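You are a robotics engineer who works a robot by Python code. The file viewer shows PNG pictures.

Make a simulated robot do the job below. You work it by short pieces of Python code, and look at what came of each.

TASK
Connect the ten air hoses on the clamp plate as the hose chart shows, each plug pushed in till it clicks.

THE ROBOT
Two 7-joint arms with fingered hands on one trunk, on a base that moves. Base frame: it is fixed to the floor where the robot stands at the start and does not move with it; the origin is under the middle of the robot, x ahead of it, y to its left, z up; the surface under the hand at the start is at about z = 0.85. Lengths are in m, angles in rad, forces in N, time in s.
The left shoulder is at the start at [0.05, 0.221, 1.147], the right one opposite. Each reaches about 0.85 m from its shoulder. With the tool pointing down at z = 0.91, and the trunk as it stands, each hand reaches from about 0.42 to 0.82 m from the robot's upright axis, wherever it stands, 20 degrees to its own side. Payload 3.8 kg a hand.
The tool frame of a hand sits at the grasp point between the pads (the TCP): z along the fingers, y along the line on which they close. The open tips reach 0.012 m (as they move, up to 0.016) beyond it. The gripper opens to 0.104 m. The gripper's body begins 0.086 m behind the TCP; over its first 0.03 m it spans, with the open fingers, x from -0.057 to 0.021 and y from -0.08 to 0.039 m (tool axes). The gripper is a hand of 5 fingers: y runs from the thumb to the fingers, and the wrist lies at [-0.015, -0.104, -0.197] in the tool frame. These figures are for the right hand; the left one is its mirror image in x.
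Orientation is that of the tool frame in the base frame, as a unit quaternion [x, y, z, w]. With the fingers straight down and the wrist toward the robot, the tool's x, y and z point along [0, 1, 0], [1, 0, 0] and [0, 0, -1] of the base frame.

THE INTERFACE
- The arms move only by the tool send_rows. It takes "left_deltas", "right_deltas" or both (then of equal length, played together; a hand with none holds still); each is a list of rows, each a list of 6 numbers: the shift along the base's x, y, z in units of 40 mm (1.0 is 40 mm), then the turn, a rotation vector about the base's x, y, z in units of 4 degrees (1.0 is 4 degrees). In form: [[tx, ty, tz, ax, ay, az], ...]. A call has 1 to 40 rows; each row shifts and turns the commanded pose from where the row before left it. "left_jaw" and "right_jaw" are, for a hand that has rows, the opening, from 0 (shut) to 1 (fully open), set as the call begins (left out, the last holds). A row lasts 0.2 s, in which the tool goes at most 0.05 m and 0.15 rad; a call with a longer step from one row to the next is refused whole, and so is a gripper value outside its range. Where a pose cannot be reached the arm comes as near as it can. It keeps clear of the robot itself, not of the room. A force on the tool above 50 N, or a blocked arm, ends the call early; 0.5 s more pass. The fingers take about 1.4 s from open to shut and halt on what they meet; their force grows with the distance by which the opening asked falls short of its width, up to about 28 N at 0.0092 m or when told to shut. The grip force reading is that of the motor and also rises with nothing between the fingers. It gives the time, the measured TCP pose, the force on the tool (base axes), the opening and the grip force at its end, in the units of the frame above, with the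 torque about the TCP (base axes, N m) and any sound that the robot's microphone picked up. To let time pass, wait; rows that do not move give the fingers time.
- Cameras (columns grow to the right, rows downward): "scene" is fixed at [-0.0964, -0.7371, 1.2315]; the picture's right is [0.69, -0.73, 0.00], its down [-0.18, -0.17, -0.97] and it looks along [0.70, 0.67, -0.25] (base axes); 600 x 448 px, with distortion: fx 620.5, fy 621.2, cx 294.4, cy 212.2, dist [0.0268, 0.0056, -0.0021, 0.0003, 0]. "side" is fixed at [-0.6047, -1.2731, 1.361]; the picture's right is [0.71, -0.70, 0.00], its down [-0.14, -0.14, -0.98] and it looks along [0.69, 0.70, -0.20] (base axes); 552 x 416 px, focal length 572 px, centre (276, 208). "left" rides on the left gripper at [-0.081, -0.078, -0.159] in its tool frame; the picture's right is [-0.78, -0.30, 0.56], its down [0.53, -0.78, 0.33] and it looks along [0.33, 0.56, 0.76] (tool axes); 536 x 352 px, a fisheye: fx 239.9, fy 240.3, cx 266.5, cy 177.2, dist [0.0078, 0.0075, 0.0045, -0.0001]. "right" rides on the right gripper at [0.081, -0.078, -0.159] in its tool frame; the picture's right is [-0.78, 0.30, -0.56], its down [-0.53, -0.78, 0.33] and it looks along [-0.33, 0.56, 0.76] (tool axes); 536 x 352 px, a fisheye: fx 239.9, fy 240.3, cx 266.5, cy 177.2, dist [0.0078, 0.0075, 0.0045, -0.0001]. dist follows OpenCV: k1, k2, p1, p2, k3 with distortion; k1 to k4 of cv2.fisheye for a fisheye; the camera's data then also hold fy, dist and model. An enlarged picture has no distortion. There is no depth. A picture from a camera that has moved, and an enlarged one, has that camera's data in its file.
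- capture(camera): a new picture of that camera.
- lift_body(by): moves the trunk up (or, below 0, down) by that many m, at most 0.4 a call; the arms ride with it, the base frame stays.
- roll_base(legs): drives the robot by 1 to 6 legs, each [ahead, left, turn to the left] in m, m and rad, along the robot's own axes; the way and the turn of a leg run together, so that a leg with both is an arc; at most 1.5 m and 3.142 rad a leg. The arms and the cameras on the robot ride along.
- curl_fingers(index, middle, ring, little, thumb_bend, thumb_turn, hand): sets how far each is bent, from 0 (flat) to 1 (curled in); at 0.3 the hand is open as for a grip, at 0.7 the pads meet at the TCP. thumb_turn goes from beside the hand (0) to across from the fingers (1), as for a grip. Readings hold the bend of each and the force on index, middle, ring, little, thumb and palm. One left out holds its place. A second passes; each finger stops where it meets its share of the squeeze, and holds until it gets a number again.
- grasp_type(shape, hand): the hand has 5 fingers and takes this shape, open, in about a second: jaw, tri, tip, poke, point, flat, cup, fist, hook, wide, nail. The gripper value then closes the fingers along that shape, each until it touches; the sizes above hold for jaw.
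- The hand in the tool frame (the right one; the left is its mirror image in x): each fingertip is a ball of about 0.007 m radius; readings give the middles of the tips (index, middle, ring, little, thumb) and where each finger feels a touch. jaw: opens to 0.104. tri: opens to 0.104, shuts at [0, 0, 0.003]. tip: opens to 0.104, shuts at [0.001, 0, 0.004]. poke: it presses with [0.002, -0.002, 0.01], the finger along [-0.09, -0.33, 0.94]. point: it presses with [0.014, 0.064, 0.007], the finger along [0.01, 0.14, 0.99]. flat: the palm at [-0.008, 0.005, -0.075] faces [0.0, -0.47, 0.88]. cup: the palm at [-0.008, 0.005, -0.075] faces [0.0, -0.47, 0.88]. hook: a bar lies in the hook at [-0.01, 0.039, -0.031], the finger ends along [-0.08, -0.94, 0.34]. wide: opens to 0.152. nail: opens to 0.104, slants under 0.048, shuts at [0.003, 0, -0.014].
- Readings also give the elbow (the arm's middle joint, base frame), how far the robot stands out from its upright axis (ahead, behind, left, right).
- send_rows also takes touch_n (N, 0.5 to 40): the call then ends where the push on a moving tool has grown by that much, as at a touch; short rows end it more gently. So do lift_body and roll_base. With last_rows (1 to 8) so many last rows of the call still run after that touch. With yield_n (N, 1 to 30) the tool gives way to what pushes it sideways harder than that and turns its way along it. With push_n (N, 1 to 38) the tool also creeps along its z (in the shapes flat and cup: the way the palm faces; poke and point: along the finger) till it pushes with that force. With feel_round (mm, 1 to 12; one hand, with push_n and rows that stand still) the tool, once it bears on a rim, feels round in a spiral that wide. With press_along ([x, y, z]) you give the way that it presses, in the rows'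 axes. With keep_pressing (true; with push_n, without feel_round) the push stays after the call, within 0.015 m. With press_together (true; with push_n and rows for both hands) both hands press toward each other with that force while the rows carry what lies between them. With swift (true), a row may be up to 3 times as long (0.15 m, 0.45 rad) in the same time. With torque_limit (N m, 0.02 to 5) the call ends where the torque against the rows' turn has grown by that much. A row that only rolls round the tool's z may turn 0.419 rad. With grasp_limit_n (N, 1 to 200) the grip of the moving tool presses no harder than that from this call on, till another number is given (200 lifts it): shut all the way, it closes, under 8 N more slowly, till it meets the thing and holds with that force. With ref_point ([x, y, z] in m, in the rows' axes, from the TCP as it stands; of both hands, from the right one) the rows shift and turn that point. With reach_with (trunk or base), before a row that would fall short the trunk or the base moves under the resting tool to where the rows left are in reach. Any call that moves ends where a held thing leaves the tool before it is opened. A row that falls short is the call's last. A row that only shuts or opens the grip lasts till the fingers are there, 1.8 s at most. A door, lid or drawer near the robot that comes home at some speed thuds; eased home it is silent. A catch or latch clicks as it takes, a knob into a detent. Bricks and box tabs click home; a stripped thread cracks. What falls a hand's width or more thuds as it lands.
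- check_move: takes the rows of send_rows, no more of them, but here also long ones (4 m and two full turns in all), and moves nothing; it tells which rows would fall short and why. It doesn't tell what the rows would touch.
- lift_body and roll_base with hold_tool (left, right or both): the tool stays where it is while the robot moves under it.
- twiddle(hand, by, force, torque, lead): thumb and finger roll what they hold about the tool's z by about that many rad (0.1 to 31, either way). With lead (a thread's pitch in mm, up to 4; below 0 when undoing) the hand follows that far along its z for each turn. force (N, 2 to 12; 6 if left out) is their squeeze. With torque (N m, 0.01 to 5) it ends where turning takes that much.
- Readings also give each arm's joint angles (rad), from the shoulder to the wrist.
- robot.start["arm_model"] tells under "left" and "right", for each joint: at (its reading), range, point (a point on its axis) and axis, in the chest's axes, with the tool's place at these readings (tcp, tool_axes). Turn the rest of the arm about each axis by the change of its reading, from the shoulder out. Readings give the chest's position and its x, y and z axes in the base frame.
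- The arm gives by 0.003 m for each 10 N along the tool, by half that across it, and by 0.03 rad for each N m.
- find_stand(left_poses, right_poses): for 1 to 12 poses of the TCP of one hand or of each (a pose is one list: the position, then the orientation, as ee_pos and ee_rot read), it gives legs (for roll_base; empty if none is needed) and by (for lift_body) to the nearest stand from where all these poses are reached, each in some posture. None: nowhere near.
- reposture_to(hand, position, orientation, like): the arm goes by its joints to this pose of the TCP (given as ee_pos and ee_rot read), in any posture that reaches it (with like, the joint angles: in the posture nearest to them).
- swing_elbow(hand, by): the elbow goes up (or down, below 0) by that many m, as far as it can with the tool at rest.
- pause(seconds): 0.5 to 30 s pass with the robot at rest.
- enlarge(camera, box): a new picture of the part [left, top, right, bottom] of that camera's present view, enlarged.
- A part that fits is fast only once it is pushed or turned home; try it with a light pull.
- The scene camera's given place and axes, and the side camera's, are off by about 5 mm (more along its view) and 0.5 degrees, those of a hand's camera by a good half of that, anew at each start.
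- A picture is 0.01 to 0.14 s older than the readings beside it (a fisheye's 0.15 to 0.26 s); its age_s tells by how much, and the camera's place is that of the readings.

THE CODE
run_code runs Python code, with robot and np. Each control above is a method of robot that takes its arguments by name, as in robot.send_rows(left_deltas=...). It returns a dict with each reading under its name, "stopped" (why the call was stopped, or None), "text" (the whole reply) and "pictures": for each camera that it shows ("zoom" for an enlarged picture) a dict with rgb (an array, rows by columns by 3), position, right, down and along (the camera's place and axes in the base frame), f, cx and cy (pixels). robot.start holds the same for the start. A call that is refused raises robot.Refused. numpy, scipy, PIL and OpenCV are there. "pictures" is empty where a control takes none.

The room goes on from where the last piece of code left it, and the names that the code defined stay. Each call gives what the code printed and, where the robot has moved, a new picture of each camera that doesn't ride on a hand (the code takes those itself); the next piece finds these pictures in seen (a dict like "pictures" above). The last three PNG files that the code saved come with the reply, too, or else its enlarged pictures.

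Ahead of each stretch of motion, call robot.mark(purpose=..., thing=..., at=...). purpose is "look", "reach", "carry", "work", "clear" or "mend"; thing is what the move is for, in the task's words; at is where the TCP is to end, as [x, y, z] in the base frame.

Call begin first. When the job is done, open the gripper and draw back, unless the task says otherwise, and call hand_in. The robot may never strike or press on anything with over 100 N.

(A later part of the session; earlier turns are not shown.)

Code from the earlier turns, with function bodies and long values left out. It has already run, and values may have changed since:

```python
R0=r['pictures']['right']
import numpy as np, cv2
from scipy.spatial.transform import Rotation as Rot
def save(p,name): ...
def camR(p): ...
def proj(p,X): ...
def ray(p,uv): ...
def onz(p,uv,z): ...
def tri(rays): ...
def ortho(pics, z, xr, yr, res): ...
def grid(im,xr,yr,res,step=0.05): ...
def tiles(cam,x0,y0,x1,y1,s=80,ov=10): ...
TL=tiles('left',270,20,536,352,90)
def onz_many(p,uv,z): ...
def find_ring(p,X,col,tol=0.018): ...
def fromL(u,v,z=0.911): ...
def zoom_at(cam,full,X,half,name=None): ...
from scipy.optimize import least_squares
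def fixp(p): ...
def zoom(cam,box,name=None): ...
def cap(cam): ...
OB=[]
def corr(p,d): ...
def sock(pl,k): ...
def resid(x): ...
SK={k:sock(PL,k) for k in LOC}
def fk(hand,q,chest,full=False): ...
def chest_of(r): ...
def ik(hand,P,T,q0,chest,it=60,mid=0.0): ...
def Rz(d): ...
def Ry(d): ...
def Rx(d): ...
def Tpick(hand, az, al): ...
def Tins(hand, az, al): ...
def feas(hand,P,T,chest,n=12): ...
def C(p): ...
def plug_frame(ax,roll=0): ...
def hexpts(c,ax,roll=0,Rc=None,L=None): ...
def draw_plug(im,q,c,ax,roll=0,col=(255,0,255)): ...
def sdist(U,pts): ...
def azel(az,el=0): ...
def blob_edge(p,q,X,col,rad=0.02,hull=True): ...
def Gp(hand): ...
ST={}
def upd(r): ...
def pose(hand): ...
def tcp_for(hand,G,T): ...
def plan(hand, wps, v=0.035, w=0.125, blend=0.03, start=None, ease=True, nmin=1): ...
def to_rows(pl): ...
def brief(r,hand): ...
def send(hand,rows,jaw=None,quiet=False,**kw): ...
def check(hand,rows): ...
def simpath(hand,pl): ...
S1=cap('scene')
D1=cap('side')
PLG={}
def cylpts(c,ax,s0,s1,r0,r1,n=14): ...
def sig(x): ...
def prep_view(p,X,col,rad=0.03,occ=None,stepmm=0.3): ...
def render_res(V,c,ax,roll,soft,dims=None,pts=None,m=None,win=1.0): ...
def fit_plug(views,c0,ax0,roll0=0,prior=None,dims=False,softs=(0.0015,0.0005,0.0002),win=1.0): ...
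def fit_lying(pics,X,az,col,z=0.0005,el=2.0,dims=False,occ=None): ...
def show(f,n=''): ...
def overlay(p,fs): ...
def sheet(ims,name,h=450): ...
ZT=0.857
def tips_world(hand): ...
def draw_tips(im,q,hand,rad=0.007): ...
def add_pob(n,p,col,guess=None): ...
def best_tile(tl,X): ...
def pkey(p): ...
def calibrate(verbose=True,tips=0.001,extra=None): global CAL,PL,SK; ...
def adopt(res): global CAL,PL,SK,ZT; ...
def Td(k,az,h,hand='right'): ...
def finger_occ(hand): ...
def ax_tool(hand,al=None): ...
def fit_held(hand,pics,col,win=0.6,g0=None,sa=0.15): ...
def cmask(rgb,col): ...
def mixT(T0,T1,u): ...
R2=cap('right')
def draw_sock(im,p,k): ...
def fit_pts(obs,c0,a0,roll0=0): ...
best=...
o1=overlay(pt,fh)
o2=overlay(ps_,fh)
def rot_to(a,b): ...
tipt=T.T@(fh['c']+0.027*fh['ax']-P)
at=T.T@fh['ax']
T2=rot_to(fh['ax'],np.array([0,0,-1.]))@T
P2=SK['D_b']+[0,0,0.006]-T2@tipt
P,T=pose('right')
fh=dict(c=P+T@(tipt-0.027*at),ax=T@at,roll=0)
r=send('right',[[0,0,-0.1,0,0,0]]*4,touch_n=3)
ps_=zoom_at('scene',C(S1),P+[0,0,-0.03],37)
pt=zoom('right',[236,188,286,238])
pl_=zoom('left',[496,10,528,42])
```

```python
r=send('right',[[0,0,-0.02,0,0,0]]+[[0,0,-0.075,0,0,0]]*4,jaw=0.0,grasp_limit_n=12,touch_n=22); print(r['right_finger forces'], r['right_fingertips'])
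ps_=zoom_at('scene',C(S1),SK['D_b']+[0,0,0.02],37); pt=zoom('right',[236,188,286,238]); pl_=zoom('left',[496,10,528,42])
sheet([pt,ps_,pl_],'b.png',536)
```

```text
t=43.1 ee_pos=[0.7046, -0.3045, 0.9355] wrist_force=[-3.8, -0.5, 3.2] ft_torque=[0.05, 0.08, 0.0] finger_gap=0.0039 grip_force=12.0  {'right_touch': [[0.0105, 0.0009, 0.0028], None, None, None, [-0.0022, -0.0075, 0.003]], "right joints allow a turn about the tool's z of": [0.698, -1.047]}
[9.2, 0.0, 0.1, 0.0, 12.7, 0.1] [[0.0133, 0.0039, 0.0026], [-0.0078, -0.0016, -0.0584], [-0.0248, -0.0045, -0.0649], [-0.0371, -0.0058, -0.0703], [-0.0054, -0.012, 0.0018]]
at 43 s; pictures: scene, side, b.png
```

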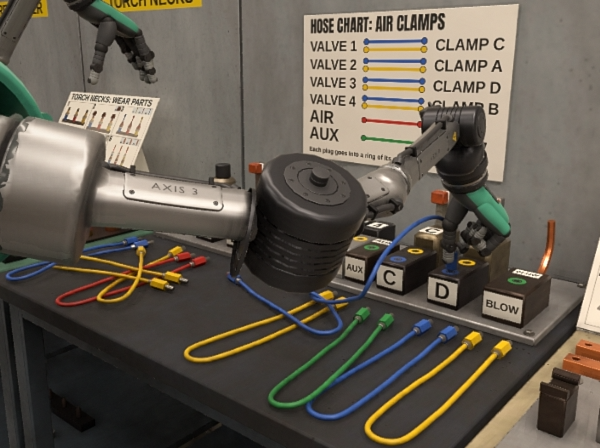

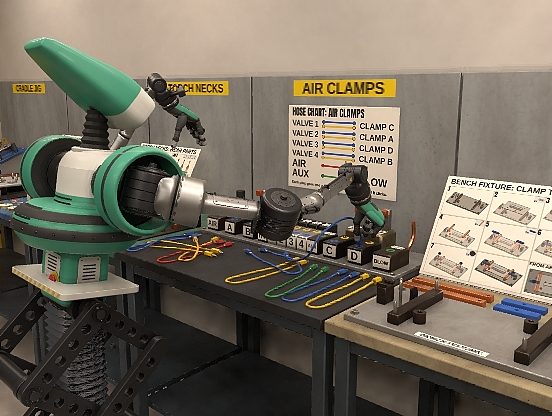

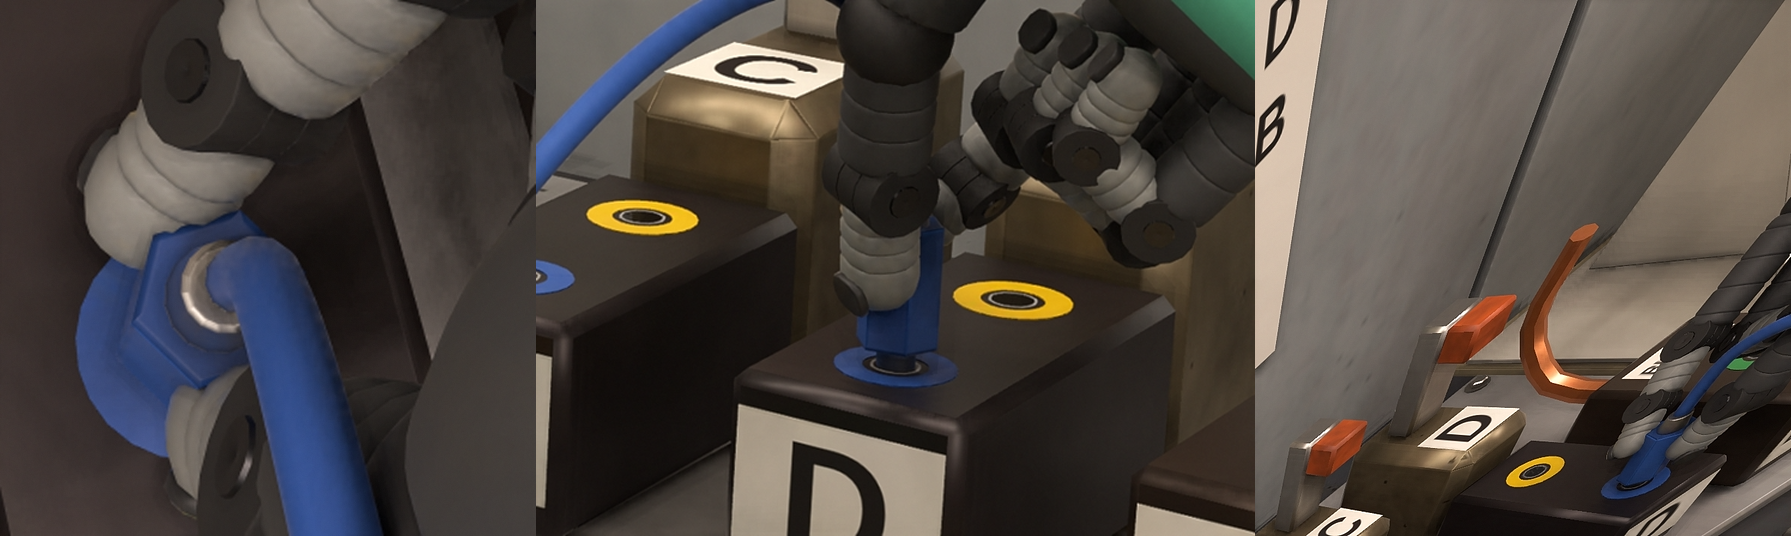

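```python
T2=Tins('right',60,15); P2=SK['D_b']+[0,0,0.031+0.008]-T2@np.array([0.0004,-0.001,0.004])
robot.mark(purpose='mend',thing='plug of a blue hose, not yet clicked in clamp D',at=list(map(float,P2)))
r=send('right',[[0]*6],jaw=0.23,grasp_limit_n=5)
r=send('right',to_rows(plan('right',[(P2,T2)],w=0.1,v=0.01)))
r=send('right',[[0]*6],jaw=0.0); print(r['right_finger forces'], r['right_fingertips'],tips_world('right')[[0,4]])
ps_=zoom_at('scene',C(S1),SK['D_b']+[0,0,0.02],37); pt=zoom('right',[236,188,286,238]); pl_=zoom('left',[496,10,528,42])
sheet([pt,ps_,pl_],'b.png',536)
```

```text
t=45.6 ee_pos=[0.7077, -0.3022, 0.9376] wrist_force=[-0.2, -0.4, 0.7] ft_torque=[-0.02, -0.01, 0.03] finger_gap=0.0271 grip_force=0.0  {'left_mean force': [0.14, 0.14, 0.17], 'right_mean force': [0.36, 0.41, -0.27], "right joints allow a turn about the tool's z of": [0.698, -1.047]}
t=47.0 ee_pos=[0.7012, -0.3021, 0.951] wrist_force=[0.6, 0.9, -0.2] ft_torque=[0.0, 0.01, 0.02] finger_gap=0.0259 grip_force=0.1  {"right joints allow a turn about the tool's z of": [1.047, -1.396]}
t=48.8 ee_pos=[0.701, -0.3043, 0.9525] wrist_force=[-1.1, -1.8, 2.8] ft_torque=[0.0, -0.03, -0.01] finger_gap=0.0067 grip_force=5.0  {'left_mean force': [-0.13, 0.04, 0.01], 'right_mean force': [-0.03, -0.81, 1.0], 'right_touch': [[0.0011, 0.0068, 0.0078], None, None, None, [0.002, -0.0041, 0.004]], "right joints allow a turn about the tool's z of": [1.047, -1.396]}
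[5.9, 0.0, 0.0, 0.1, 3.1, 0.0] [[0.0009, 0.0077, 0.0038], [-0.0081, -0.0047, -0.0508], [-0.0239, -0.0079, -0.06], [-0.0345, -0.0078, -0.0661], [-0.0001, -0.0097, 0.0034]] [[ 0.70853598 -0.30664432  0.94899954]
 [ 0.69301961 -0.29870053  0.94924128]]
at 49 s; pictures: scene, side, b.png
```

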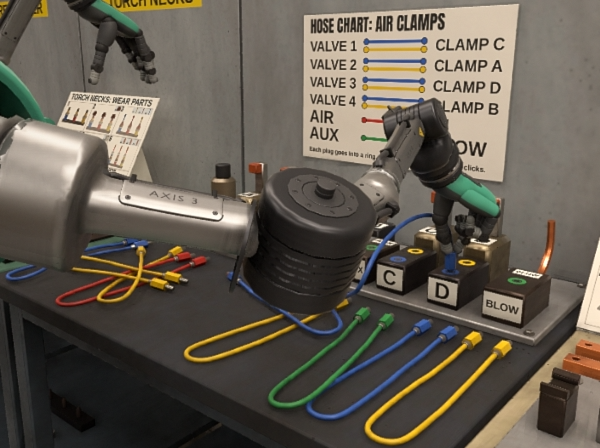

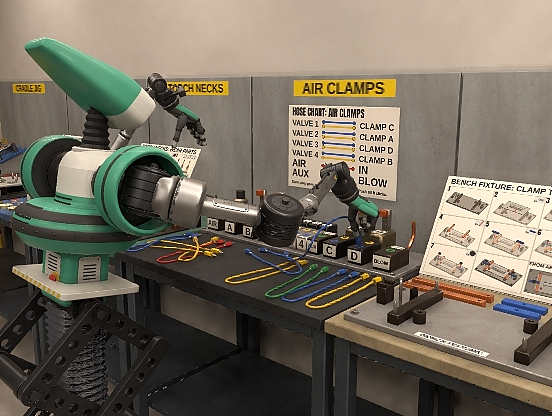

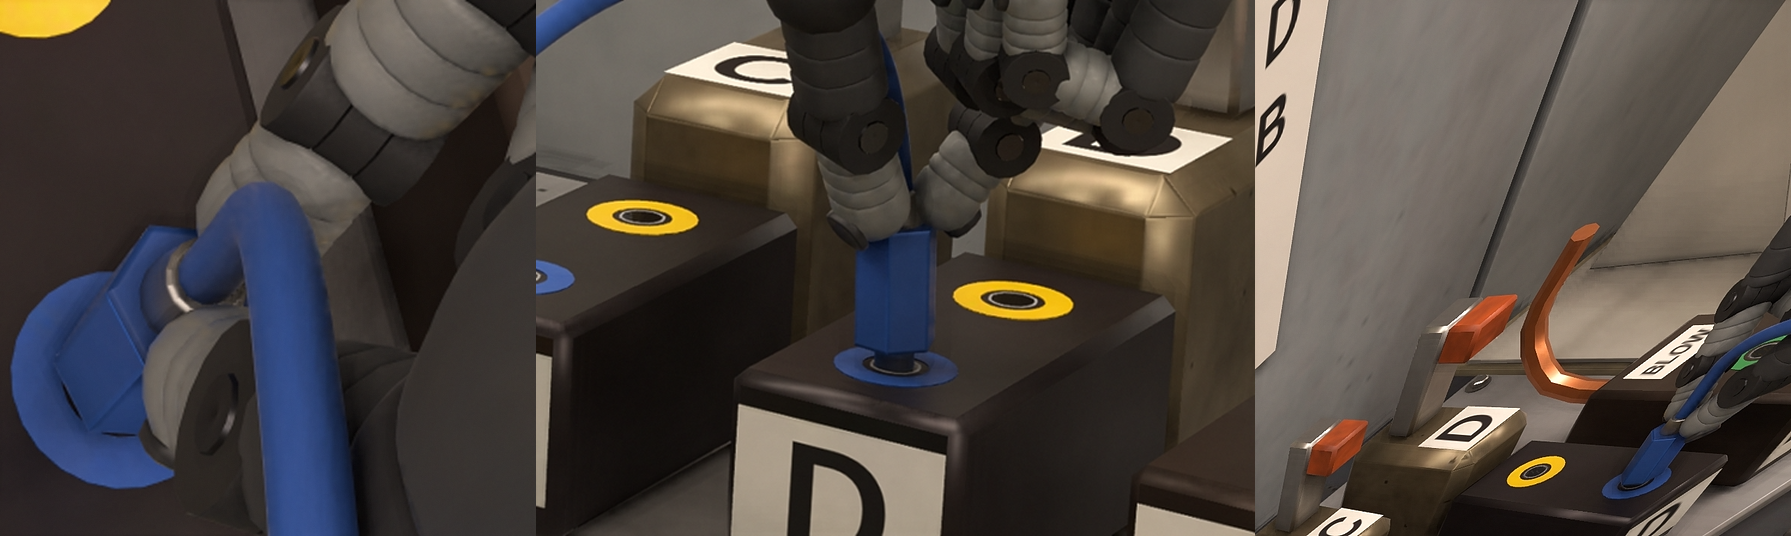

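```python
robot.mark(purpose='work',thing='plug of a blue hose into clamp D',at=[0.702,-0.302,0.944])
r=send('right',[[0.015,0.025,-0.04,0,0,0]]+[[0,0,-0.05,0,0,0]]*4,touch_n=25); print(r['right_finger forces'], r['right_fingertips'],tips_world('right')[[0,4]])
ps_=zoom_at('scene',C(S1),SK['D_b']+[0,0,0.02],37); pt=zoom('right',[236,188,286,238]); pl_=zoom('left',[496,10,528,42])
sheet([pt,ps_,pl_],'b.png',536)
```

```text
t=50.0 ee_pos=[0.7017, -0.3039, 0.9514] wrist_force=[1.1, -3.1, 14.8] ft_torque=[-0.02, -0.13, -0.01] finger_gap=0.0043 grip_force=5.1  {'right_touch': [[0.0009, 0.0057, 0.0084], None, None, None, [0.0019, -0.0041, 0.0042]], "right joints allow a turn about the tool's z of": [1.047, -1.396]}
[14.5, 0.0, 0.1, 0.0, 4.4, 0.0] [[0.0018, 0.0079, 0.0043], [-0.0082, -0.0031, -0.0571], [-0.0251, -0.0059, -0.0638], [-0.0358, -0.0052, -0.0696], [-0.0001, -0.0097, 0.0034]] [[ 0.70995758 -0.30549105  0.94773654]
 [ 0.69376035 -0.29829845  0.94804671]]
at 50 s; pictures: scene, side, b.png
```

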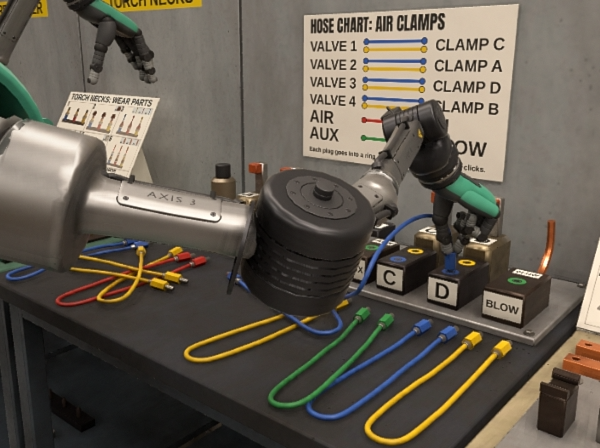

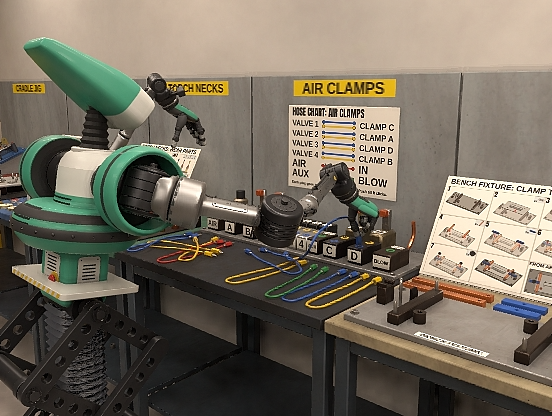

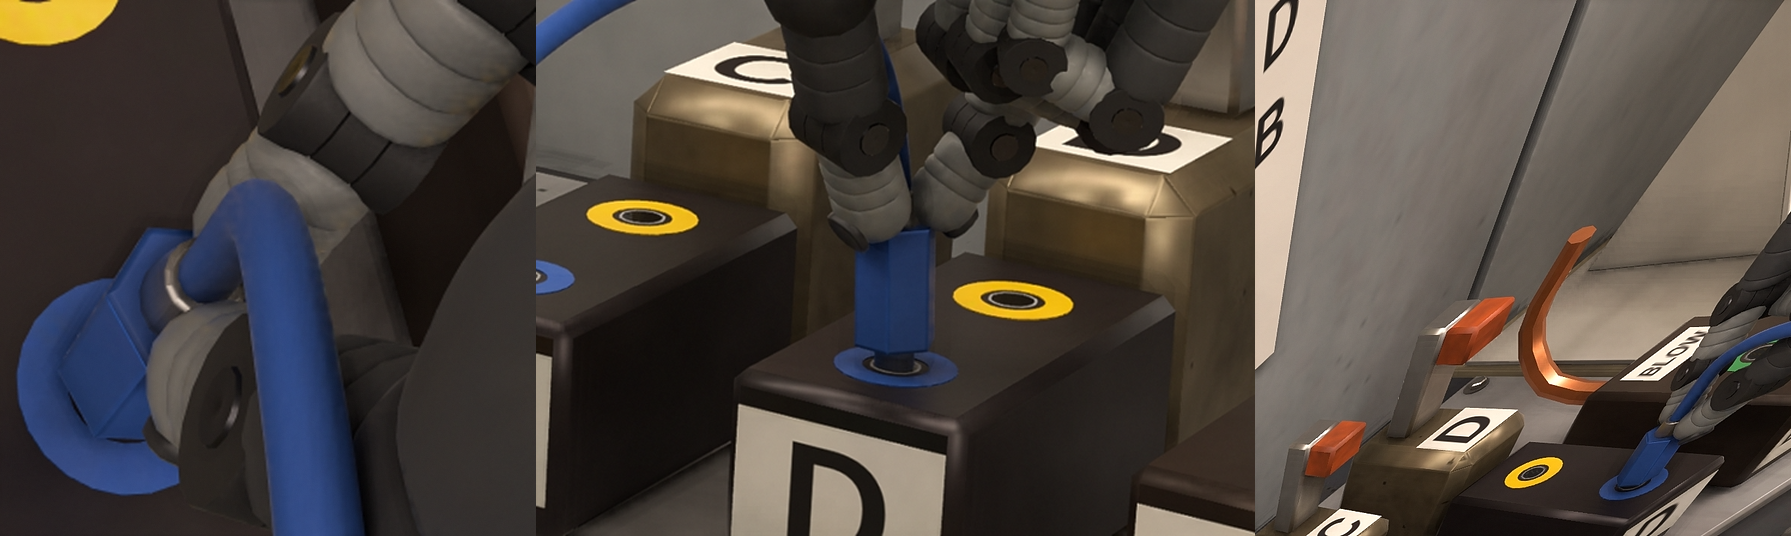

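```python
LOG=[]
def send(hand,rows,jaw=None,quiet=False,**kw):
    a={hand+'_deltas':rows}
    if jaw is not None: a[hand+'_jaw']=float(jaw)
    r=upd(robot.send_rows(**a,**kw)); LOG.append(r['text'])
    if not quiet: brief(r,hand)
    return r
def brief(r,hand):
    ks=['ee_pos','wrist_force','finger_gap','finger forces']
    s=' '.join('%s=%s'%(k,r.get(hand+'_'+k)) for k in ks); t=r[hand+'_fingertips']
    known=[k for k in robot.start.keys()]+['left_mean force','right_mean force','left_touch','right_touch','right joints allow','left joints allow','stands out','t:']
    ex=[l for l in r['text'].split('\n') if l.strip() and not any(l.startswith(k+':') or (len(k)>9 and l.startswith(k)) for k in known)]
    print('t=%s'%r.get('t'),s,'idx',t[0],'thb',t[4],ex if ex else '')
print(r['text'])
r=send('right',[[0]*6]*4,push_n=26,press_along=[0,0,-1])
ps_=zoom_at('scene',C(S1),SK['D_b']+[0,0,0.02],37); pt=zoom('right',[236,188,286,238]); pl_=zoom('left',[496,10,528,42])
sheet([pt,ps_,pl_],'b.png',536)
```

```text
t: 50.0
left_ee_pos: [0.53, 0.2802, 1.1825]
left_ee_rot: [0.707, 0.707, 0.0, 0.001]
left_wrist_force: [-0.3, -0.7, -0.4]
left_ft_torque: [-0.03, 0.05, 0.01]
left_finger_gap: 0.104
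left_grip_force: 0.1
left_shape: jaw
left_bend: [0.3, 0.3, 0.3, 0.3, 0.3, 0.97]
left_finger forces: [0.0, 0.0, 0.0, 0.1, 0.0, 0.1]
left_fingertips: [[-0.0057, 0.0581, 0.0034], [0.0104, 0.0596, 0.0038], [0.0285, 0.0598, -0.0005], [0.0429, 0.057, -0.0186], [0.0001, -0.0595, 0.0011]]
left_joint angles: [1.435, 0.73, -0.412, 1.724, 0.935, -2.011, 0.454]
left_elbow: [0.2738, 0.4096, 1.1097]
right_ee_pos: [0.7017, -0.3039, 0.9514]
right_ee_rot: [0.861, 0.491, 0.113, -0.062]
right_wrist_force: [1.1, -3.1, 14.8]
right_ft_torque: [-0.02, -0.13, -0.01]
right_finger_gap: 0.0043
right_grip_force: 5.1
right_shape: tip
right_bend: [0.69, 1.0, 1.0, 1.0, 0.68, 1.0]
right_finger forces: [14.5, 0.0, 0.1, 0.0, 4.4, 0.0]
right_fingertips: [[0.0018, 0.0079, 0.0043], [-0.0082, -0.0031, -0.0571], [-0.0251, -0.0059, -0.0638], [-0.0358, -0.0052, -0.0696], [-0.0001, -0.0097, 0.0034]]
right_touch: [[0.0009, 0.0057, 0.0084], -, -, -, [0.0019, -0.0041, 0.0042]]
right_joint angles: [1.333, 0.752, -0.972, 1.265, 0.808, -1.218, 1.04]
right_elbow: [0.2701, -0.4032, 1.0768]
right joints allow a turn about the tool's z of: [1.047, -1.396]
trunk travel left (down, up): [-0.224, 0.233]
robot x, y, heading: [0.0037, -0.0025, 0.002]
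stands out: [0.733, 0.317, 0.485, 0.478]
chest position: [0.0103, 0.001, 1.1504]
chest axes: [[0.9901, -0.0001, -0.1404], [0.0001, 1.0, -0.0002], [0.1404, 0.0002, 0.9901]]
t=51.1 ee_pos=[0.7014, -0.3034, 0.946] wrist_force=[2.5, -4.7, 20.5] finger_gap=0.0044 finger forces=[19.3, 0.1, 0.0, 0.1, 4.9, 0.0] idx [0.0024, 0.0066, 0.004] thb [-0.0001, -0.0097, 0.0034] ['heard: snap']
at 51 s; pictures: scene, side, b.png
```

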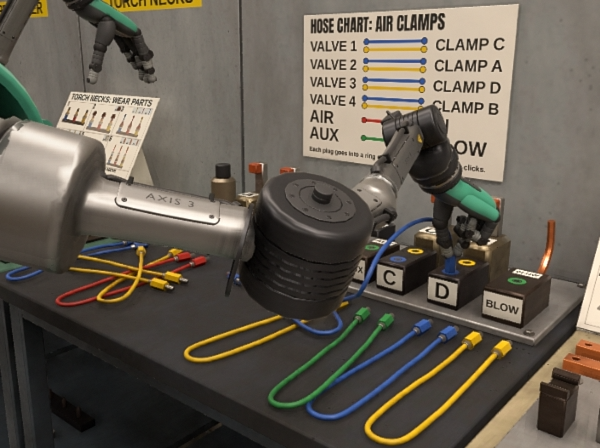

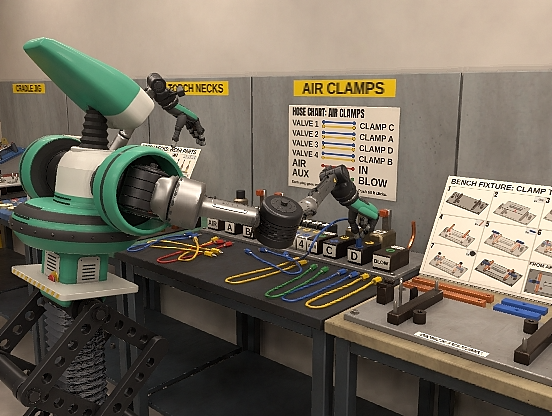

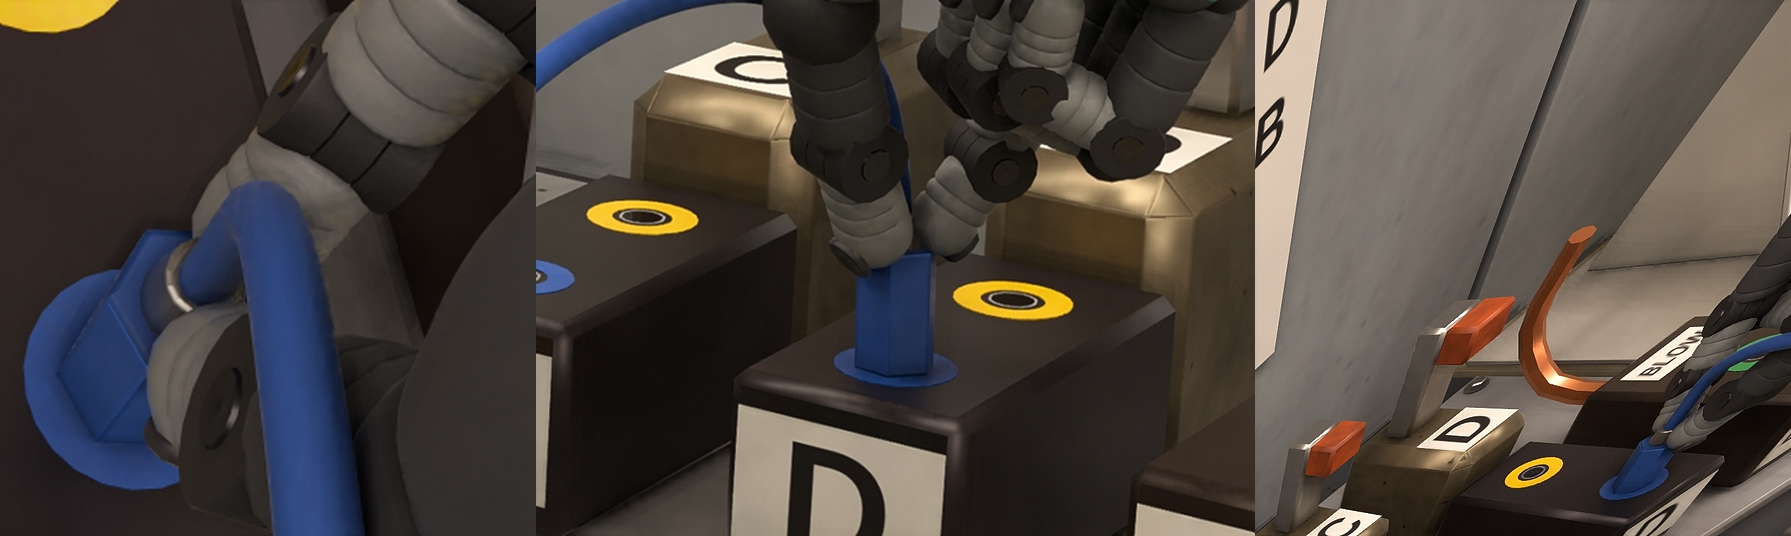

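```python
robot.mark(purpose='work',thing='light pull on the plug in clamp D',at=[0.701,-0.303,0.949])
r=send('right',[[0,0,0.1,0,0,0]]*3)
```

```text
t=52.0 ee_pos=[0.7018, -0.3034, 0.9475] wrist_force=[1.4, -3.4, 7.0] finger_gap=0.0043 finger forces=[9.3, 0.1, 0.0, 0.0, 3.1, 0.0] idx [0.0019, 0.0086, 0.0038] thb [0.0005, -0.0089, 0.0036]
at 52 s; pictures: scene, side
```

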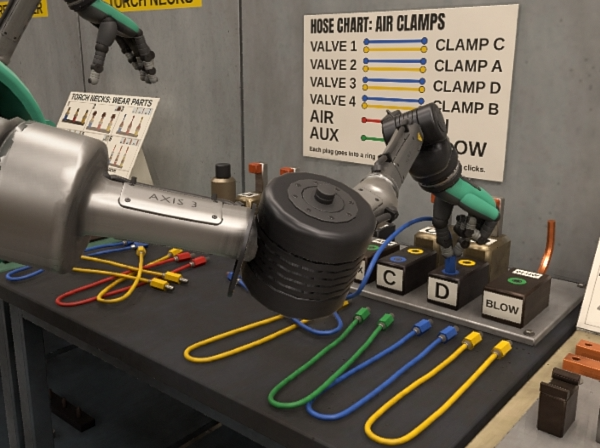

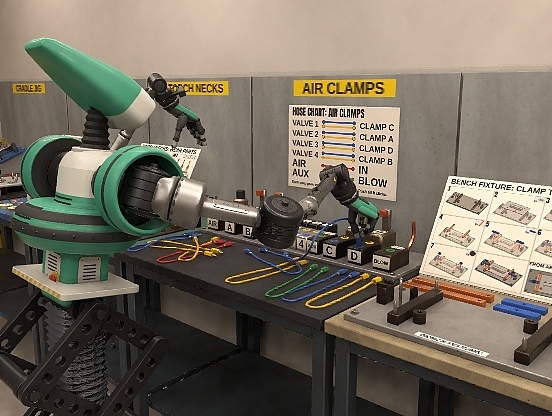

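```python
r=send('right',[[0,0,0.1,0,0,0]]*3)
ps_=zoom_at('scene',C(S1),SK['D_b']+[0,0,0.02],37)
P,T=pose('right'); back=-np.array([np.cos(np.radians(60)),np.sin(np.radians(60)),0])
Pe=P+back*0.05+[0,0,0.10]
robot.mark(purpose='clear',thing='blue hose at clamp D',at=list(map(float,Pe)))
r=send('right',[[0]*6],jaw=0.28)
r=send('right',to_rows(plan('right',[(P+back*0.025+[0,0,0.015],T),(Pe,T)],v=0.025)))
R2=cap('right'); L2=cap('left')
a=zoom_at('left',C(L2),[0.55,-0.08,0.857],60); b=zoom('scene',[170,200,490,440]); sheet([ps_,b],'b.png',448); sheet([a,R2],'c.png',536)
```

```text
t=53.0 ee_pos=[0.7003, -0.3032, 0.9515] wrist_force=[0.7, -3.3, -4.9] finger_gap=0.0037 finger forces=[1.4, 0.0, 0.0, 0.0, 0.3, 0.0] idx [0.002, 0.0083, 0.0047] thb [-0.0013, -0.007, 0.0016] 
t=54.9 ee_pos=[0.701, -0.3031, 0.9537] wrist_force=[0.7, -0.3, -0.2] finger_gap=0.0333 finger forces=[0.0, 0.1, 0.0, 0.1, 0.1, 0.1] idx [-0.0001, 0.0221, 0.0032] thb [-0.0003, -0.0232, 0.0024] 
t=56.6 ee_pos=[0.6761, -0.3463, 1.0524] wrist_force=[-0.7, 0.2, -0.4] finger_gap=0.03 finger forces=[0.1, 0.0, 0.0, 0.0, 0.0, 0.1] idx [-0.0001, 0.0221, 0.0032] thb [-0.0003, -0.023, 0.0026]
at 57 s; pictures: scene, side, b.png, c.png
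```

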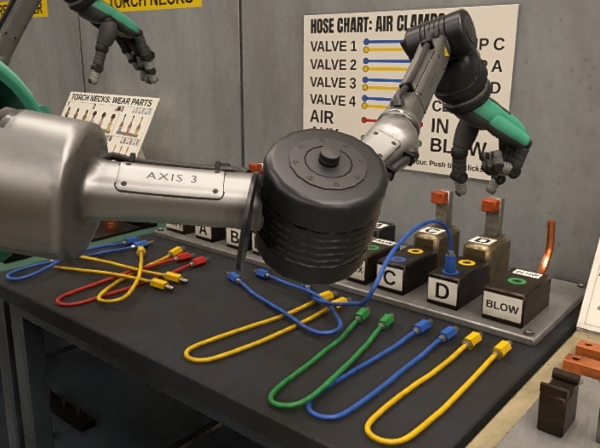

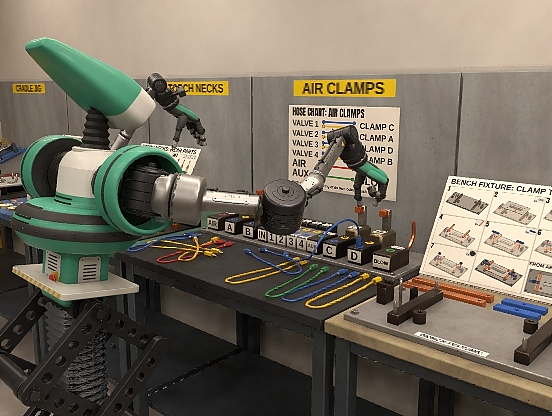

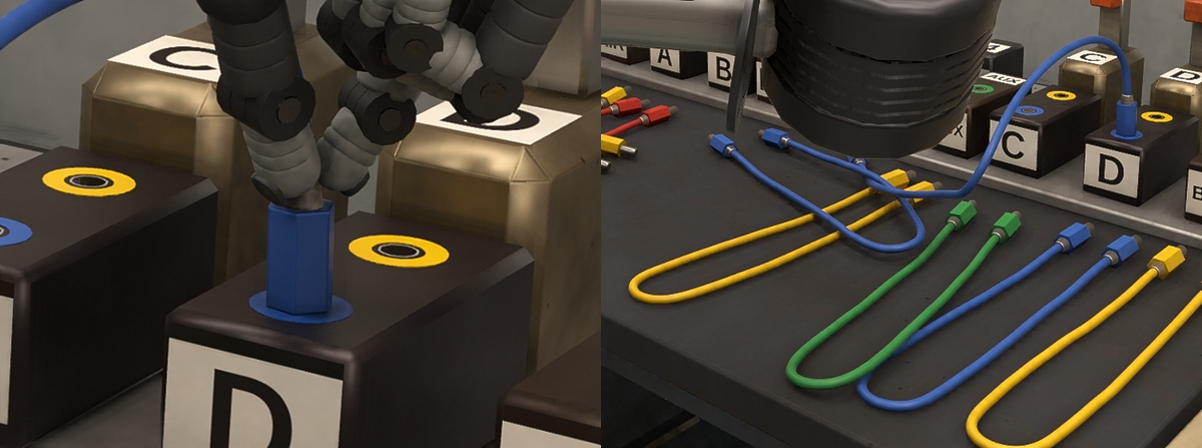

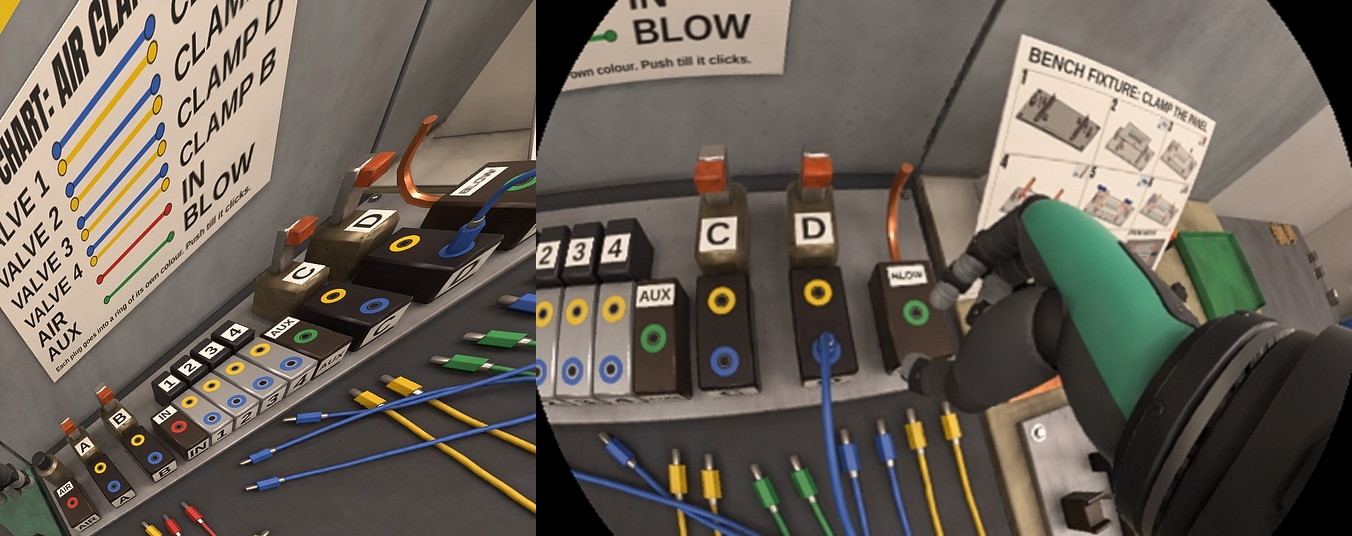

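```python
def cover(cam,full,xr,yr,z=0.86,step=0.14,half=34):
    out=[]
    for x in np.arange(xr[0]+step/2,xr[1],step):
        for y in np.arange(yr[0]+step/2,yr[1],step):
            X=np.array([x,y,z]); q=C(full); c=camR(q)@(X-q['position']); th=np.arctan2(np.hypot(c[0],c[1]),c[2]); u=proj(q,X)
            if th<1.2 and 0<u[0]<536 and 0<u[1]<352:
                hf=int(np.clip(240*step*0.75/np.linalg.norm(c),12,70))
                try: out.append(zoom_at(cam,q,X,hf))
                except robot.Refused: pass
    return out
def topview(cam,xr,yr,name,z=0.857,res=0.0006,step=0.14):
    full=cap(cam); tl=cover(cam,full,xr,yr,step=step)
    base=ortho([C(full)],z,xr,yr,res); im=ortho([C(p) for p in tl],z,xr,yr,res); m=im.sum(2)==0; im[m]=base[m]
    save(grid(im,xr,yr,res),name); return tl
tl=topview('left',(0.36,0.78),(-0.34,0.22),'a.png')
```

```text
at 57 s; pictures: a.png
```

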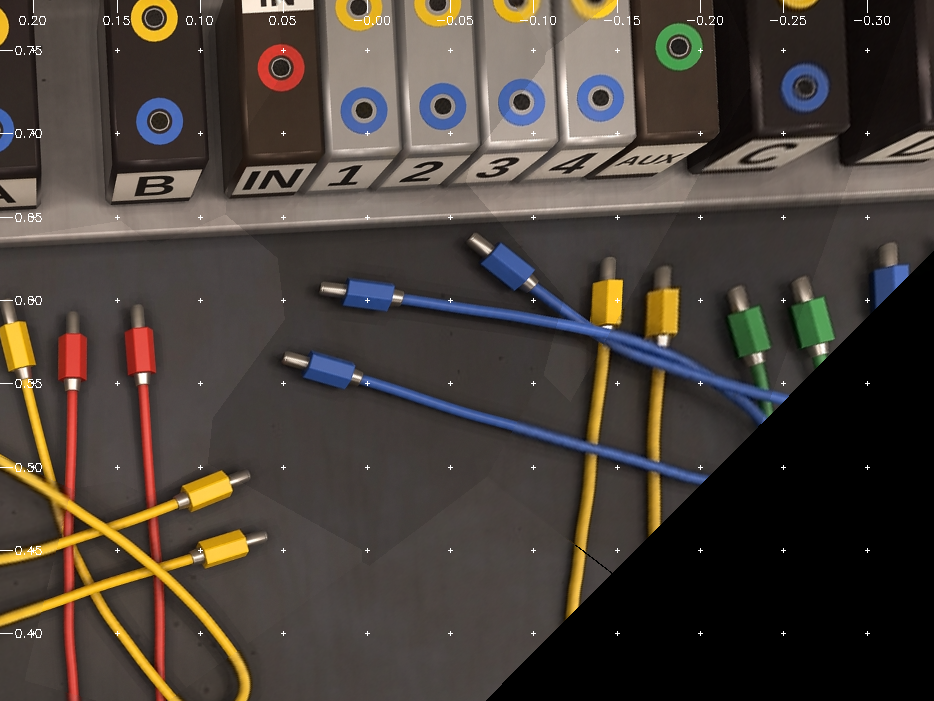

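```python
a=zoom_at('scene',C(S1),[0.56,-0.18,0.865],40); b=zoom_at('left',C(L2),[0.565,-0.18,0.865],22); c=zoom_at('right',C(R2),[0.565,-0.18,0.865],45)
sheet([a,b,c],'a.png',536)
```

```text
at 57 s; pictures: a.png
```

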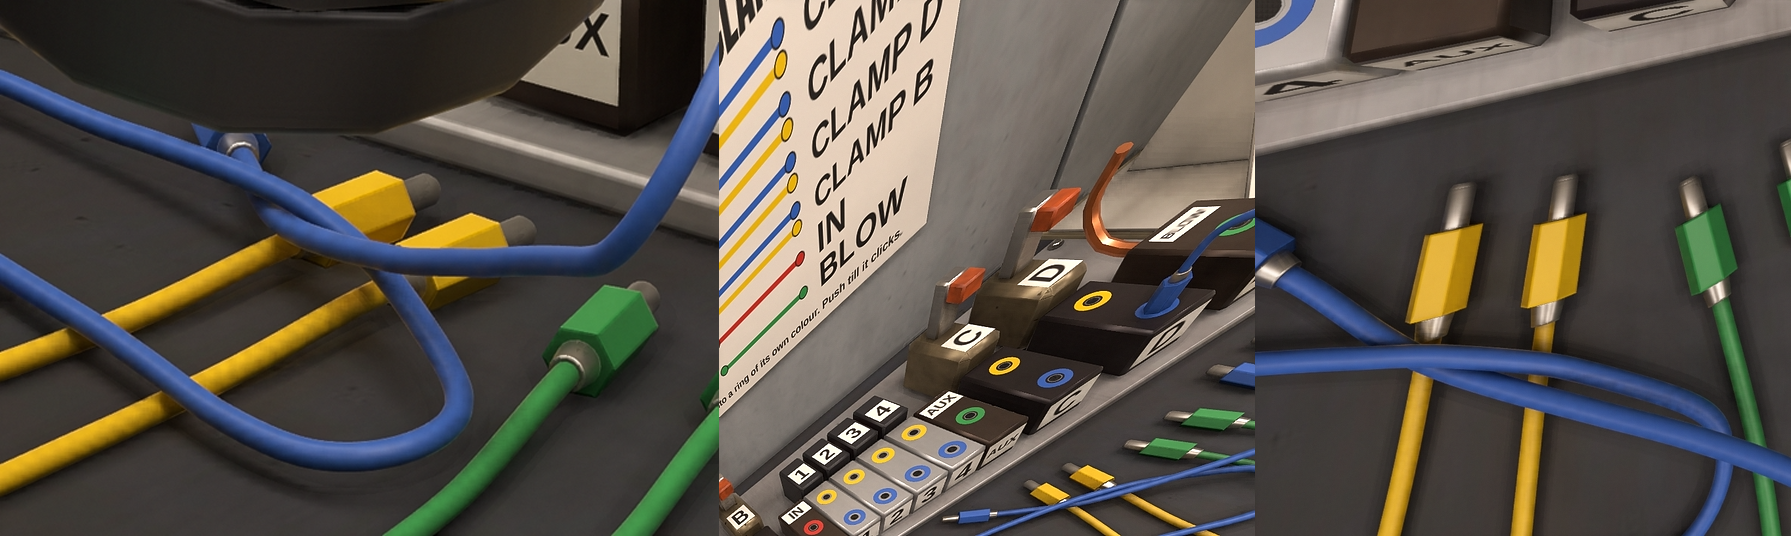

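```python
for n,xy,az in[('P2',(0.603,-0.002),85),('P1',(0.558,0.022),73),('P3',(0.62,-0.084),47)]:
    X=np.r_[xy,ZT]; pp=[zoom_at('left',C(L2),X,20)]
    PLG[n]=fit_lying(pp,X,az,'b',z=0.0005,el=4); show(PLG[n],n)
def rep(hand,P,T,dy=0,dx=0,dz=0):
    cp,cR=chest_of(ST); b=feas(hand,np.array(P),T,(cp+[dx,dy,dz],cR),n=6)
    return None if b is None else (np.round(b[1],2).tolist(),round(float(b[2]),2),np.round(b[3],2).tolist())
for dy in(0,-0.12,-0.25):
    print('dy',dy)
    print(' L pick P2',rep('left',PLG['P2']['c'],Tpick('left',85,42),dy))
    print(' L ins C 40',rep('left',SK['C_b']+[0,0,0.04],Tins('left',-65,40),dy))
    print(' L ins C 18',rep('left',SK['C_b']+[0,0,0.04],Tins('left',-65,18),dy))
    print(' L pick P3',rep('left',PLG['P3']['c'],Tpick('left',47,42),dy))
    print(' L ins V3',rep('left',SK['3_b']+[0,0,0.04],Tins('left',-40,30),dy))
print(' R pick P2',rep('right',PLG['P2']['c'],Tpick('right',85,60)))
print(' R pick P3',rep('right',PLG['P3']['c'],Tpick('right',47,50)))
```

```text
P2 [0.6035 0.     0.8571] az 81.3 el -3.7 roll -4 cost 9.6 
P1 [0.5582 0.0236 0.8571] az 74.3 el 0.1 roll -4 cost 10.4 
P3 [ 0.6205 -0.0837  0.857 ] az 51.1 el -0.1 roll 6 cost 11.7 
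dy 0
 L pick P2 ([1.33, -0.14, -1.47, 0.96, 0.18, -1.71, 0.69], 0.26, [0.32, 0.15, 1.04])
 L ins C 40 ([1.47, -0.3, -1.24, 0.64, 0.49, -0.9, 1.77], 0.1, [0.32, 0.11, 1.09])
 L ins C 18 None
 L pick P3 ([1.23, -0.02, -1.4, 1.23, 0.08, -1.29, 0.32], 0.38, [0.31, 0.19, 1.02])
 L ins V3 ([1.33, -0.07, -1.03, 1.05, 0.19, -1.5, 1.91], 0.33, [0.32, 0.18, 1.05])
dy -0.12
 L pick P2 ([1.22, 0.26, -1.34, 1.39, 0.09, -1.74, 0.6], 0.27, [0.31, 0.15, 1.01])
 L ins C 40 ([1.08, -0.05, -0.69, 1.19, 0.17, -1.13, 1.41], 0.35, [0.3, 0.07, 0.99])
 L ins C 18 ([1.49, -0.13, -1.14, 0.8, 0.53, -1.28, 1.41], 0.28, [0.33, 0.04, 1.1])
 L pick P3 ([1.09, 0.34, -1.25, 1.59, 0.05, -1.27, 0.19], 0.74, [0.29, 0.17, 0.99])
 L ins V3 ([1.15, 0.21, -0.83, 1.38, 0.16, -1.53, 1.73], 0.48, [0.31, 0.14, 1.01])
dy -0.25
 L pick P2 ([1.07, 0.6, -1.15, 1.62, 0.04, -1.61, 0.47], 0.4, [0.26, 0.11, 1.0])
 L ins C 40 ([1.03, 0.31, -0.69, 1.43, 0.44, -1.12, 1.34], 0.71, [0.29, 0.04, 0.98])
 L ins C 18 ([1.32, 0.23, -0.95, 1.21, 0.5, -1.37, 1.28], 0.63, [0.32, 0.02, 1.05])
 L pick P3 ([0.92, 0.67, -1.03, 1.79, 0.12, -1.12, 0.04], 0.72, [0.23, 0.13, 0.98])
 L ins V3 ([1.03, 0.47, -0.65, 1.53, 0.27, -1.45, 1.56], 0.56, [0.27, 0.09, 0.99])
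 R pick P2 None
 R pick P3 ([1.17, 0.41, -0.84, 0.92, 1.79, -1.45, -2.36], 0.56, [0.3, -0.32, 1.02])
at 57 s; pictures: 275_zoom.png, 276_zoom.png, 277_zoom.png
```

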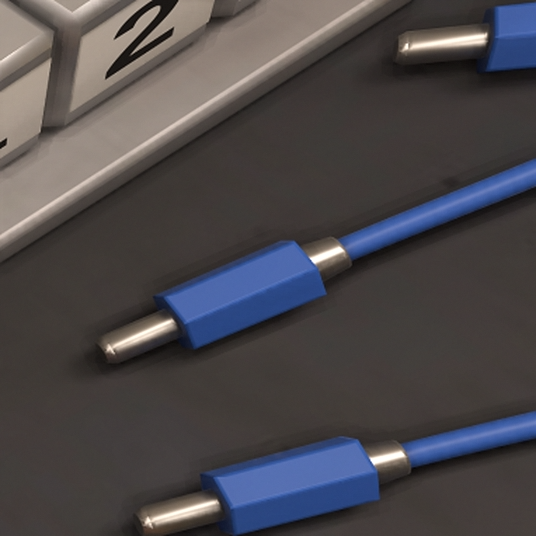

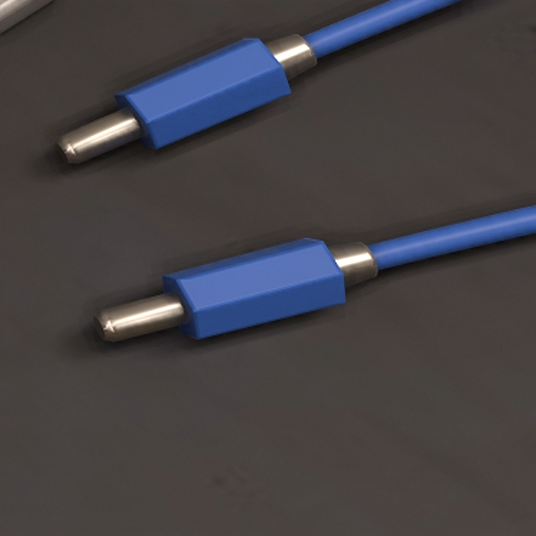

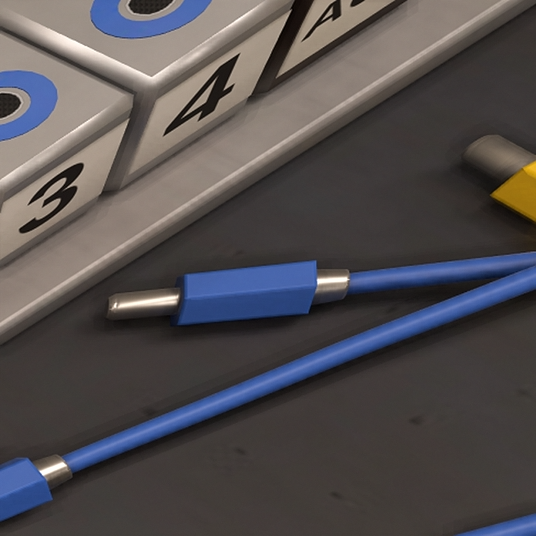

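```python
xr=(-0.1,0.6); yr=(-0.7,0.5)
a=grid(ortho([C(p) for p in TL],0.25,xr,yr,0.0016),xr,yr,0.0016,0.1); b=grid(ortho([C(R0)],0.25,xr,yr,0.0016),xr,yr,0.0016,0.1)
sheet([a,b],'a.png',440); c=zoom('side',[0,230,400,416],'b.png')
print(robot.find_stand(left_poses=[list(map(float,np.r_[tcp_for('left',SK['4_b']+[0,0,0.04],Tins('left',-30,15)),Rot.from_matrix(Tins('left',-30,15)).as_quat()]))])['text'])
```

```text
legs: [[0.15, -0.075, 0.0]]
by: 0.0
at 57 s; pictures: scene, side, a.png, b.png
```

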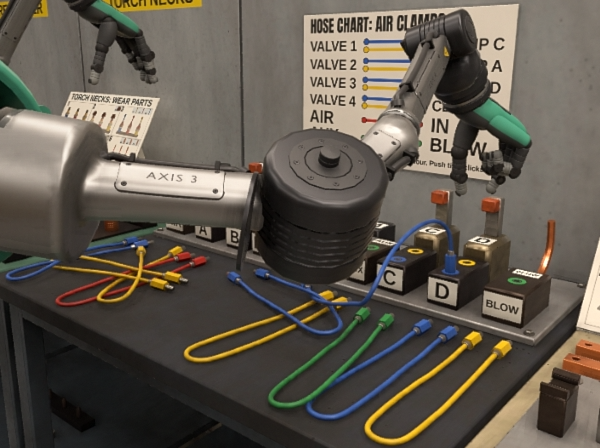

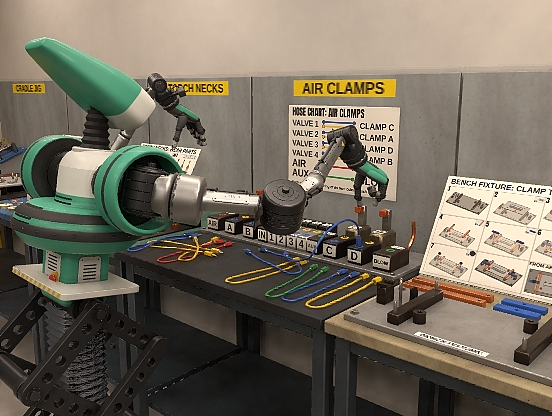

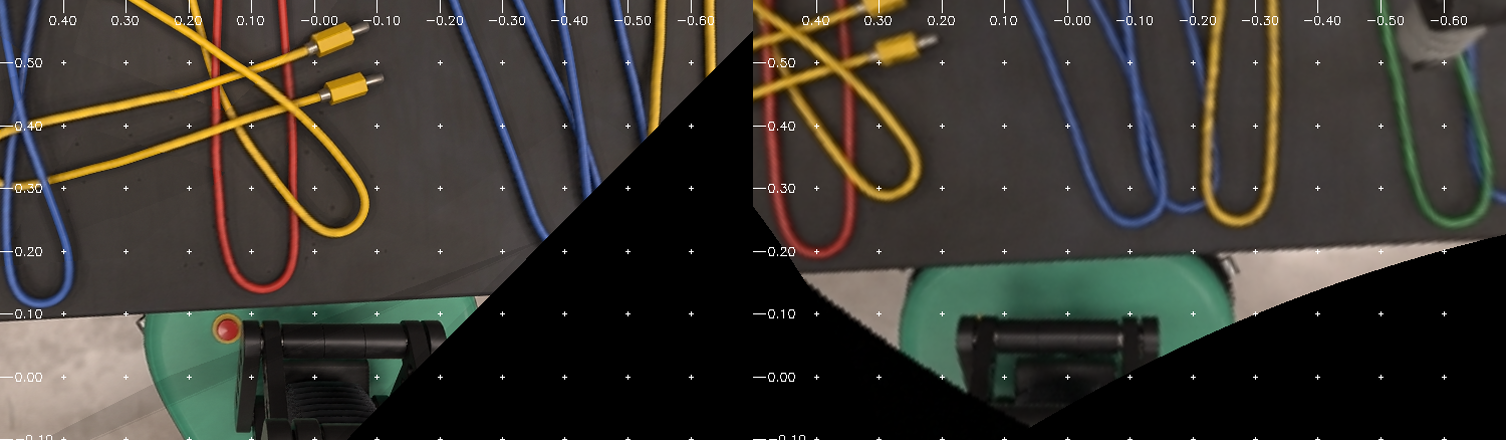

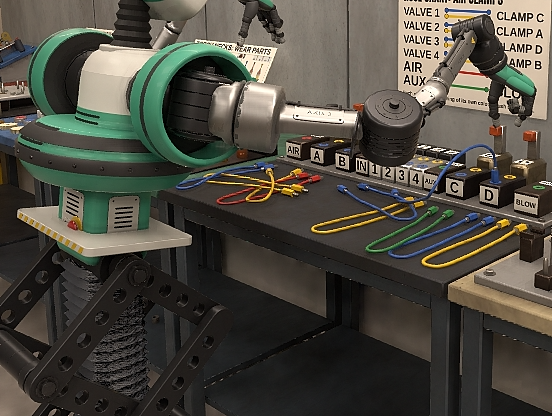

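```python
print('sign bottom left',onz(C(D1),(420,272),0.85), onz(C(S1),(577,330),0.85))
print('sign top left',tri([ray(C(D1),(447,177)),ray(C(R2),((1022-536)*352/536,36*352/536))]))
print('wall',tri([ray(C(D1),(400,107)),ray(C(S1),(520,5))]))
print('clamp top',tri([ray(C(D1),(385,210)),ray(C(S1),(492,197))]), 'nozzle',tri([ray(C(D1),(413,222)),ray(C(S1),(552,221))]))
q=C(R2); q['position']=q['position']+[0,-0.18,0]
for k in('4_b','3_b','2_b','B_b'): print(k,proj(q,SK[k]))
print(R2['position'],pose('right')[0])
```

```text
sign bottom left [ 0.78241415 -0.4584714   0.85      ] [ 0.76163964 -0.46777788  0.85      ]
sign top left (array([ 0.90969247, -0.45609716,  1.11205598]), [np.float64(0.0031963524069069616), np.float64(0.0031963524069070657)])
wall (array([ 0.95509781, -0.25666665,  1.3025533 ]), [np.float64(0.0018571783072691818), np.float64(0.0018571783072686993)])
clamp top (array([ 0.84822999, -0.28770771,  0.99624332]), [np.float64(0.0016148008249995246), np.float64(0.0016148008249994435)]) nozzle (array([ 0.8523935 , -0.38527188,  0.97335692]), [np.float64(0.0010946344649602844), np.float64(0.0010946344649603928)])
4_b [-44.5613245  240.28623442]
3_b [-62.06749154 240.69301344]
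2_b [-78.18623224 240.99006022]
B_b [-126.67803698  241.47205824]
[ 0.6299 -0.2718  1.227 ] [ 0.6761 -0.3463  1.0524]
at 57 s; pictures: none, as the robot has not moved
```

```python
f=PLG['P2']
robot.mark(purpose='reach',thing='plug of the second blue hose',at=[float(f['c'][0]),float(f['c'][1]),0.862])
r=upd(robot.roll_base(legs=[[0.02,-0.18,0]])); brief(r,'left'); print(r['robot x, y, heading'],r['right_ee_pos'],r['stands out'])
r=upd(robot.grasp_type(shape='tip',hand='left')); brief(r,'left')
L2=cap('left'); R2=cap('right')
def ring_obs(cam,full,keys,half=26,add=True):
    out=[]
    for k in keys:
        p=zoom_at(cam,C(full),SK[k],half); q=C(p); q['rgb']=p['rgb']
        for k2 in SK:
            b=find_ring(q,SK[k2],k2[-1],tol=0.012)
            if b is not None and k2 not in [o[0] for o in out]:
                out.append((k2,np.round((b[4]-SK[k2])[:2]*1000,1).tolist()))
                if add: OB.append((cam,k2,{a:p[a] for a in p if a!='rgb'},b[1]))
    print(cam,out); return p
a=ring_obs('left',L2,['3_b','B_y','C_y']); b=ring_obs('right',R2,['BLOW_g','D_y'])
sheet([L2,R2],'a.png',352)
```

```text
t=58.8 ee_pos=[0.5515, 0.1015, 1.1818] wrist_force=[-1.0, -0.3, 0.3] finger_gap=0.104 finger forces=[0.1, 0.0, 0.0, 0.1, 0.0, 0.0] idx [-0.0057, 0.0581, 0.0034] thb [0.0001, -0.0595, 0.0011] 
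[0.0204, -0.1782, -0.002] [0.6957, -0.524, 1.0522] [0.719, 0.34, 0.486, 0.495]
t=59.7 ee_pos=[0.5516, 0.1033, 1.1819] wrist_force=[0.0, -0.4, 0.2] finger_gap=0.1031 finger forces=[0.1, 0.1, 0.0, 0.0, 0.0, 0.1] idx [-0.0011, 0.0579, 0.003] thb [0.0001, -0.0595, 0.0011] 
left [('2_b', [0.6, -1.2]), ('3_b', [0.6, -1.3]), ('3_y', [0.8, -1.3]), ('4_b', [0.7, -1.5]), ('B_b', [0.5, -0.9]), ('B_y', [0.6, -0.9]), ('AUX_g', [0.6, -1.5]), ('C_b', [0.7, -1.8]), ('C_y', [0.9, -1.8])]
right [('BLOW_g', [0.9, 0.8]), ('D_y', [1.3, 0.6])]
at 60 s; pictures: scene, side, a.png
```

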